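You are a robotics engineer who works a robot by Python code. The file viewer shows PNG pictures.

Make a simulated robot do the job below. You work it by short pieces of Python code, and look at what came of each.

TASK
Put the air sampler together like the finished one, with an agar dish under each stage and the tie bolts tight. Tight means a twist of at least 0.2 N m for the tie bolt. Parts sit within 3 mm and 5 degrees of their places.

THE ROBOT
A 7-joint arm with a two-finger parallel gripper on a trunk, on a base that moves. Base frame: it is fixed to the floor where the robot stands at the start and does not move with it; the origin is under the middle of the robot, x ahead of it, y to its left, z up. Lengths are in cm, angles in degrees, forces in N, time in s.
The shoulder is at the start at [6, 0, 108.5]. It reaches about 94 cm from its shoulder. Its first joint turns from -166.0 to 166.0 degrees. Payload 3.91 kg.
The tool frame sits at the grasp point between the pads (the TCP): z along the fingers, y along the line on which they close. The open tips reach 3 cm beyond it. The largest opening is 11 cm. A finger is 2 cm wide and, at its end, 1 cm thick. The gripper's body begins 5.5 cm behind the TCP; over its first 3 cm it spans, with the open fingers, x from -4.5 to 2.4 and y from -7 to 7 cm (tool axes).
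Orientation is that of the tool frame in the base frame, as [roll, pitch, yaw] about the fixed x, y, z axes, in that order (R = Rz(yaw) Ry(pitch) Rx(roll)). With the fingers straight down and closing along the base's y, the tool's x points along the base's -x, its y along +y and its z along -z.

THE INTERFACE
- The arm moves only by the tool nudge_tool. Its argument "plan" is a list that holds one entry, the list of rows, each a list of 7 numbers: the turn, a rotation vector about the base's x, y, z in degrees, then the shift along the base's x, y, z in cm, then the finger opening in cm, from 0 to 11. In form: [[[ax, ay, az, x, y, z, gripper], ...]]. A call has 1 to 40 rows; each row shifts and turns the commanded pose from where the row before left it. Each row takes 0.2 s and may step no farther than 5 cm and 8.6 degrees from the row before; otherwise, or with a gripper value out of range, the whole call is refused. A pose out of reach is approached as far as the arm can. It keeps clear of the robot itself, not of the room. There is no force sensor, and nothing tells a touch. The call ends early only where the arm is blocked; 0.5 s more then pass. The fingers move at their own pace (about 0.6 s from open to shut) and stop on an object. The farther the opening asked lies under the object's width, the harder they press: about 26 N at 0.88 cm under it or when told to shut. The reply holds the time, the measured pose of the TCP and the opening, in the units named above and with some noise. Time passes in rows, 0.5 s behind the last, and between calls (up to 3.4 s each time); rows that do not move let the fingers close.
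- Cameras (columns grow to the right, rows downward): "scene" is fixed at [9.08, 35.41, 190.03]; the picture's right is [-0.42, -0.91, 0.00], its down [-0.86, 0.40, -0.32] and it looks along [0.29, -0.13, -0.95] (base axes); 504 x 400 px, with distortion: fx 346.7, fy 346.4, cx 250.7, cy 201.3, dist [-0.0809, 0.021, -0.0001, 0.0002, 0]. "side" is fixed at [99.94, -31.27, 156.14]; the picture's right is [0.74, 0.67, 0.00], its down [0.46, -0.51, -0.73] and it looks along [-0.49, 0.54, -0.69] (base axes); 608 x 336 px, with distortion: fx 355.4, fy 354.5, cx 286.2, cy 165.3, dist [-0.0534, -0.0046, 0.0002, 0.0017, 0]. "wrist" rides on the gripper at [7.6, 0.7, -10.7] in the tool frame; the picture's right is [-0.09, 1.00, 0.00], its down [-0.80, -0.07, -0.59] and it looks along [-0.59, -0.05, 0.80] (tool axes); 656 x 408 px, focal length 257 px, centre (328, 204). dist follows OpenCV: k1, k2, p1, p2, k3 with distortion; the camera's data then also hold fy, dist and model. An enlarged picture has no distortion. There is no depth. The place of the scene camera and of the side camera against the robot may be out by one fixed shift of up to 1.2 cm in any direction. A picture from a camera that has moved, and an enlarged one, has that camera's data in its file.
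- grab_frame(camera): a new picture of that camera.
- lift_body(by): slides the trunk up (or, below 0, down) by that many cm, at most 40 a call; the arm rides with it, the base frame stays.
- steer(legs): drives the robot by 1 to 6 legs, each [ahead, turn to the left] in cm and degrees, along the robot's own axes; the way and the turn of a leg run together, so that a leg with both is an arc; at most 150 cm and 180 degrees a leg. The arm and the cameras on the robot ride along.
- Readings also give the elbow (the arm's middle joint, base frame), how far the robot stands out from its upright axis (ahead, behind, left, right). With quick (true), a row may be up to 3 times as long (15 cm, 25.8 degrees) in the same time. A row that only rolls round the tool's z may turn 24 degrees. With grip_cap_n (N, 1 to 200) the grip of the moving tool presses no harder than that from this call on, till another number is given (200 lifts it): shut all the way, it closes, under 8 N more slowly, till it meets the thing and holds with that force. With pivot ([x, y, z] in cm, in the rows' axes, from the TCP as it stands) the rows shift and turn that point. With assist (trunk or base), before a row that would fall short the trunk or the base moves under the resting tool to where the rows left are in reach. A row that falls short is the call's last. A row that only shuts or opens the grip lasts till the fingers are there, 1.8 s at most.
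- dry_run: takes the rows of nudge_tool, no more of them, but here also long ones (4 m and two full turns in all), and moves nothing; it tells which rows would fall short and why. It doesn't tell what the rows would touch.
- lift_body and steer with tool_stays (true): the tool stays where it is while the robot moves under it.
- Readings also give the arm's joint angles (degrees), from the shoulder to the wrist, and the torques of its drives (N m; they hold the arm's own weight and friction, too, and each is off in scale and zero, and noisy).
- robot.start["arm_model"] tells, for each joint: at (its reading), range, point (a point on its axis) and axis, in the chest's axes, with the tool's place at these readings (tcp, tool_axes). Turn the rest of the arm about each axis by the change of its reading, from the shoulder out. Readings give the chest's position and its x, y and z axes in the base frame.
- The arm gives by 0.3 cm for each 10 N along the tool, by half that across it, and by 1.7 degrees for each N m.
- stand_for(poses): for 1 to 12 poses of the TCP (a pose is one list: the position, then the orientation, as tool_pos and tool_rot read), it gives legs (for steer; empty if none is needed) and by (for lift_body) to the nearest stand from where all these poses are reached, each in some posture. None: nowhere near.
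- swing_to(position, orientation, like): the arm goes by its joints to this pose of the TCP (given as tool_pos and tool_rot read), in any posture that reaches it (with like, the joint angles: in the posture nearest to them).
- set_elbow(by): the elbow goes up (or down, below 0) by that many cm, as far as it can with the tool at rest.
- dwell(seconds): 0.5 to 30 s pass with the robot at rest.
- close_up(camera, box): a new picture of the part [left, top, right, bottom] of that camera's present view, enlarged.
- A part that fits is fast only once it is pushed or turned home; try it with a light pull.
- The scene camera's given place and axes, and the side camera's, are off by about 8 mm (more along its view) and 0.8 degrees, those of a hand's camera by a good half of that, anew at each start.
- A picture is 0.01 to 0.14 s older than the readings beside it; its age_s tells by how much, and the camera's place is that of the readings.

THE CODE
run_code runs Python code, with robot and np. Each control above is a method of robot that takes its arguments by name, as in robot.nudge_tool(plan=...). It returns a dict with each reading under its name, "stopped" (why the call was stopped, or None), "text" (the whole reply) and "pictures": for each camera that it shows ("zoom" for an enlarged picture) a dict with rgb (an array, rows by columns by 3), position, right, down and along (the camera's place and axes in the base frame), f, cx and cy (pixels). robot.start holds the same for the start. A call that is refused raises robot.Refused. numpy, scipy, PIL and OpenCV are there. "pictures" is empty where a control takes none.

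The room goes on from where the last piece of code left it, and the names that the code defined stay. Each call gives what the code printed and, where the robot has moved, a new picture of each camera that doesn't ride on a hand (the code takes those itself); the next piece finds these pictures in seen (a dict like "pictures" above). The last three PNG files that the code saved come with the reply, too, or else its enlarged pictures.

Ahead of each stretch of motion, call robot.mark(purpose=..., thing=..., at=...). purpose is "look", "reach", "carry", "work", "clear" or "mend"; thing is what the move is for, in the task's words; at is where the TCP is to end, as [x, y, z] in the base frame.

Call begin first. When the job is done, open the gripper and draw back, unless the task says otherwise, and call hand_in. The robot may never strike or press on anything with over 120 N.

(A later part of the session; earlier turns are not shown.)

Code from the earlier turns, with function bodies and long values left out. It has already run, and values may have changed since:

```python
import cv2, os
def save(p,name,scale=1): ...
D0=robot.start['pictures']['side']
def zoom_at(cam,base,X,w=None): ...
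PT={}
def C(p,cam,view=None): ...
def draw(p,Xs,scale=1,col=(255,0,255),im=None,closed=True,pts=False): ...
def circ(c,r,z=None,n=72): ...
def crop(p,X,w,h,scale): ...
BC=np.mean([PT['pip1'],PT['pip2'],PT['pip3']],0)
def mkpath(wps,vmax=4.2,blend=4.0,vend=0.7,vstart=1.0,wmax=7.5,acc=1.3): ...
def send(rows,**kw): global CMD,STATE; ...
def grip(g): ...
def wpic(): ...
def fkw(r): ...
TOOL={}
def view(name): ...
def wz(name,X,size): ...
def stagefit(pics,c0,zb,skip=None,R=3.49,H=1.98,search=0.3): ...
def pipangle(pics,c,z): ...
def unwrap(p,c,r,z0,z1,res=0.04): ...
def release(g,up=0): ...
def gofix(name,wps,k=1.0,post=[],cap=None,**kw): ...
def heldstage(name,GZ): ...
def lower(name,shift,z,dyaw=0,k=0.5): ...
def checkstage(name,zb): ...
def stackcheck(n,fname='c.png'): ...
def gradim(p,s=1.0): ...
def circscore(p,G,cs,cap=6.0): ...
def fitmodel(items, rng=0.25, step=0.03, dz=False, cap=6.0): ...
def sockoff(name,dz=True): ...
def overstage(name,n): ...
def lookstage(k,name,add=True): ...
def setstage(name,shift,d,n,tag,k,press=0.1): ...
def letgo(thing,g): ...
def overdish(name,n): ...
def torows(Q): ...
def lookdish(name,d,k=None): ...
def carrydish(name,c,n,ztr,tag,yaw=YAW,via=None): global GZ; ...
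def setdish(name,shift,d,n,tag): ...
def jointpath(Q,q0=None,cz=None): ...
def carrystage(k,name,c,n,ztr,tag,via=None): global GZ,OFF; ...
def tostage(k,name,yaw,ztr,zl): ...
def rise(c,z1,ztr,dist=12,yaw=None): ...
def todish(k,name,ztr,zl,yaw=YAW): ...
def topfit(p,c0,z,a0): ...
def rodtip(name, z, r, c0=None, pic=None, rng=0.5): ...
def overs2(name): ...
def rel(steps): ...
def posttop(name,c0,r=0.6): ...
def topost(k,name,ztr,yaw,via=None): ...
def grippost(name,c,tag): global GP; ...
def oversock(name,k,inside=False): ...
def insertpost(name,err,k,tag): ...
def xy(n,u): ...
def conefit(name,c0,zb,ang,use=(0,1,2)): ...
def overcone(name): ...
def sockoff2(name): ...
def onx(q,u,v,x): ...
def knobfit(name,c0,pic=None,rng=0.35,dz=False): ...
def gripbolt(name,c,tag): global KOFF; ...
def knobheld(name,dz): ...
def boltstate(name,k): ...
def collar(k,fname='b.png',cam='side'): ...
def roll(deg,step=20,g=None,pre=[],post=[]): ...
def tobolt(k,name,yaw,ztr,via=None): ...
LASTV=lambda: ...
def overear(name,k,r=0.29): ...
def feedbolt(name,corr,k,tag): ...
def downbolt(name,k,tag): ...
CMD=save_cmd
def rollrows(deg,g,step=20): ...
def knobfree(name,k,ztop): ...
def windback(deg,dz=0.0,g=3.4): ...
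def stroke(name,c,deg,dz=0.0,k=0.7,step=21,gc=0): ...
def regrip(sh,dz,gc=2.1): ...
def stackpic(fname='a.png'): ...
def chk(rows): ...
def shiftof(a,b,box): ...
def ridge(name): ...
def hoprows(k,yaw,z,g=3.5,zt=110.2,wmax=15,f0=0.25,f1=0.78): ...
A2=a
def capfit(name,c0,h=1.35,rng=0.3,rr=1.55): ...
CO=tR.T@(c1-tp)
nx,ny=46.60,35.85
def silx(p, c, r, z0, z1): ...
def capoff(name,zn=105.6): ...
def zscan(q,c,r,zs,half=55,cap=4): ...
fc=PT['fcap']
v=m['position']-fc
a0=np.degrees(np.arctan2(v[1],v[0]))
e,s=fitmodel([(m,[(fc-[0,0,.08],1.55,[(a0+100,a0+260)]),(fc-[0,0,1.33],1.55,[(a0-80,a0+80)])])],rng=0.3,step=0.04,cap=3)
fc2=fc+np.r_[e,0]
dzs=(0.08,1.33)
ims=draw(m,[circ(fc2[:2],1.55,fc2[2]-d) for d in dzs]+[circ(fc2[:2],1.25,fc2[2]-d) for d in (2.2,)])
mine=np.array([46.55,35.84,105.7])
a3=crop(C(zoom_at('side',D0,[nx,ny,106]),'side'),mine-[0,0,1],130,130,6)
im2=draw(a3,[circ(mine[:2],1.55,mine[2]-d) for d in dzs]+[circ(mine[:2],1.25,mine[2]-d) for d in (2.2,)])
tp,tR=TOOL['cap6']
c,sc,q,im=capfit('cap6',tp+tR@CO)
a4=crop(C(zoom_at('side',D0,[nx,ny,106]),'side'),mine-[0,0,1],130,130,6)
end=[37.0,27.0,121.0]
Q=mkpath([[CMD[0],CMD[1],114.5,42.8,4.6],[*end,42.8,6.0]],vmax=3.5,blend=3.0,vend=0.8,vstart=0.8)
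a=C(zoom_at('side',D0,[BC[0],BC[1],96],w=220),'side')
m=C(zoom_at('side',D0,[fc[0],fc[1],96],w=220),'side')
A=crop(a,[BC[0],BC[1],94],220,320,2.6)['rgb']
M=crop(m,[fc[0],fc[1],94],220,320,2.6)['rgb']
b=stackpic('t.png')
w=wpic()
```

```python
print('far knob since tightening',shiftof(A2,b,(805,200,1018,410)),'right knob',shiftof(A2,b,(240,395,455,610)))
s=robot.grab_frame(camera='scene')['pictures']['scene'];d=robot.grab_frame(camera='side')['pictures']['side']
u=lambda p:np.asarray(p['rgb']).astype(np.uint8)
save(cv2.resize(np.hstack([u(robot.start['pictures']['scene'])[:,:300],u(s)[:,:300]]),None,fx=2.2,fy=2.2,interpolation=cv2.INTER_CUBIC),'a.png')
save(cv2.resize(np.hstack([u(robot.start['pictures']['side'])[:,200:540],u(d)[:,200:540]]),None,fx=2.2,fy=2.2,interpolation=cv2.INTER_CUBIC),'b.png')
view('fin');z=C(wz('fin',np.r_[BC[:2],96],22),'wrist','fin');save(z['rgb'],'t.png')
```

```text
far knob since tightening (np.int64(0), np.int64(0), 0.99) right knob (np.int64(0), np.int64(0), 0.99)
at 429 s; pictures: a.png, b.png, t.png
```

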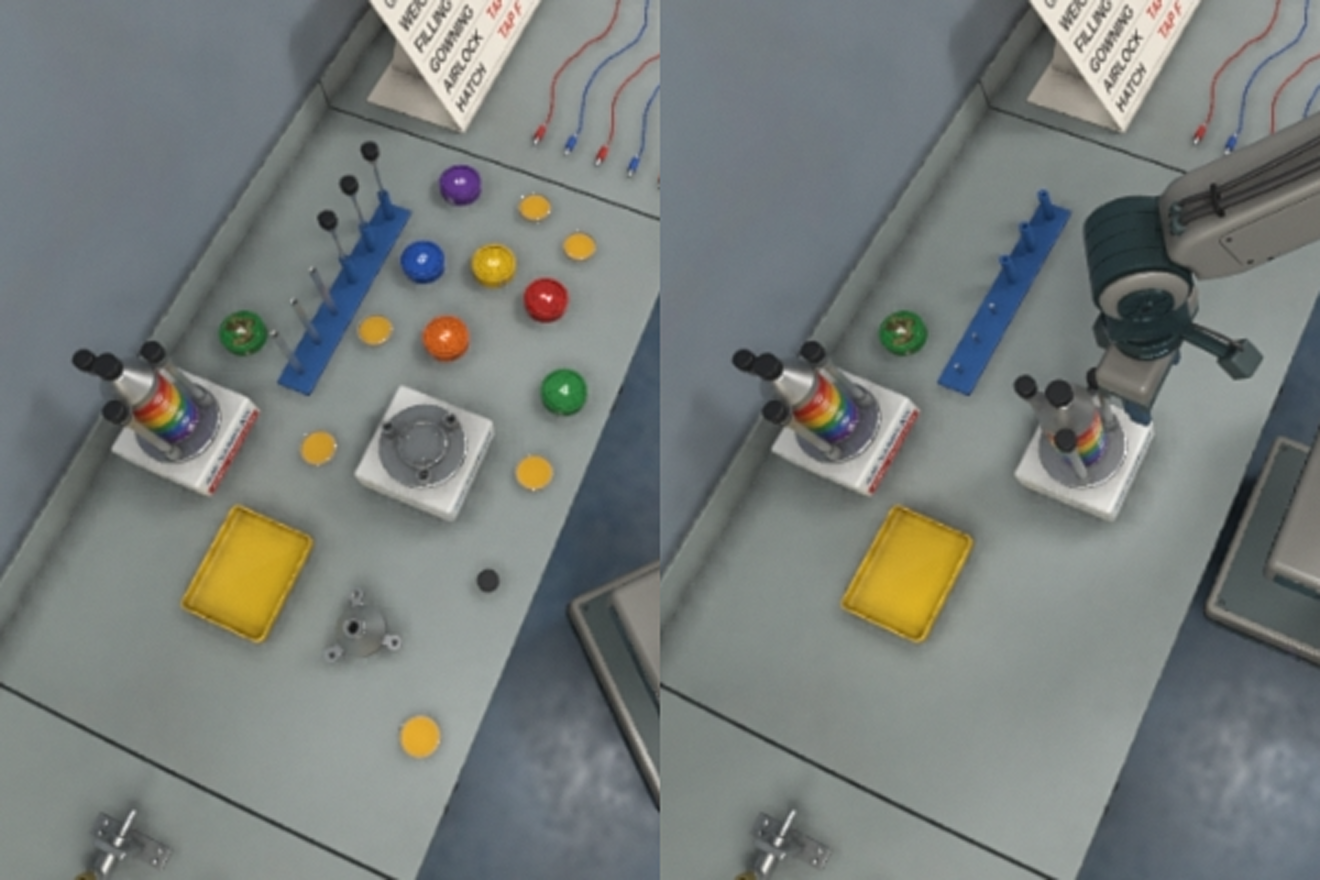

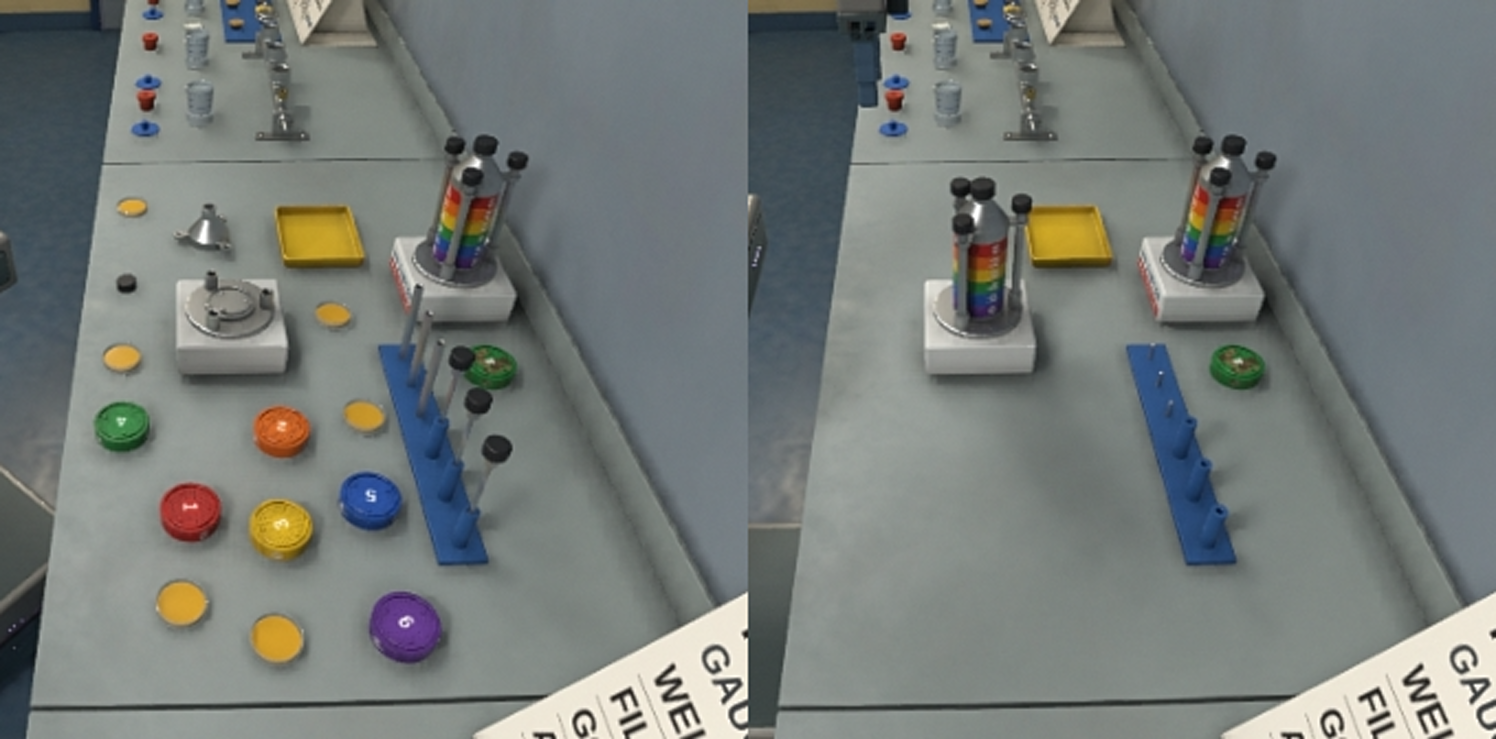

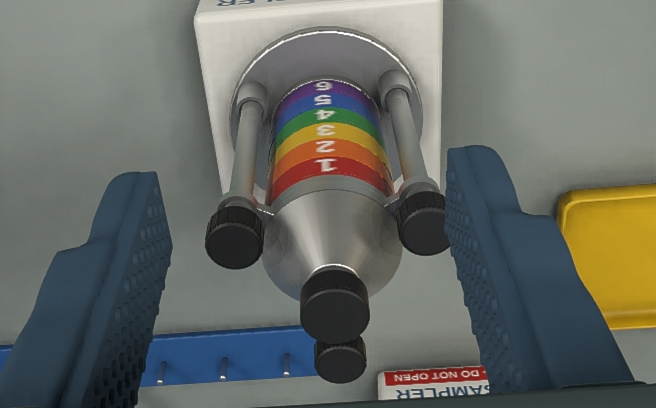

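Request:
hand_in()

```text
Handed in.
```

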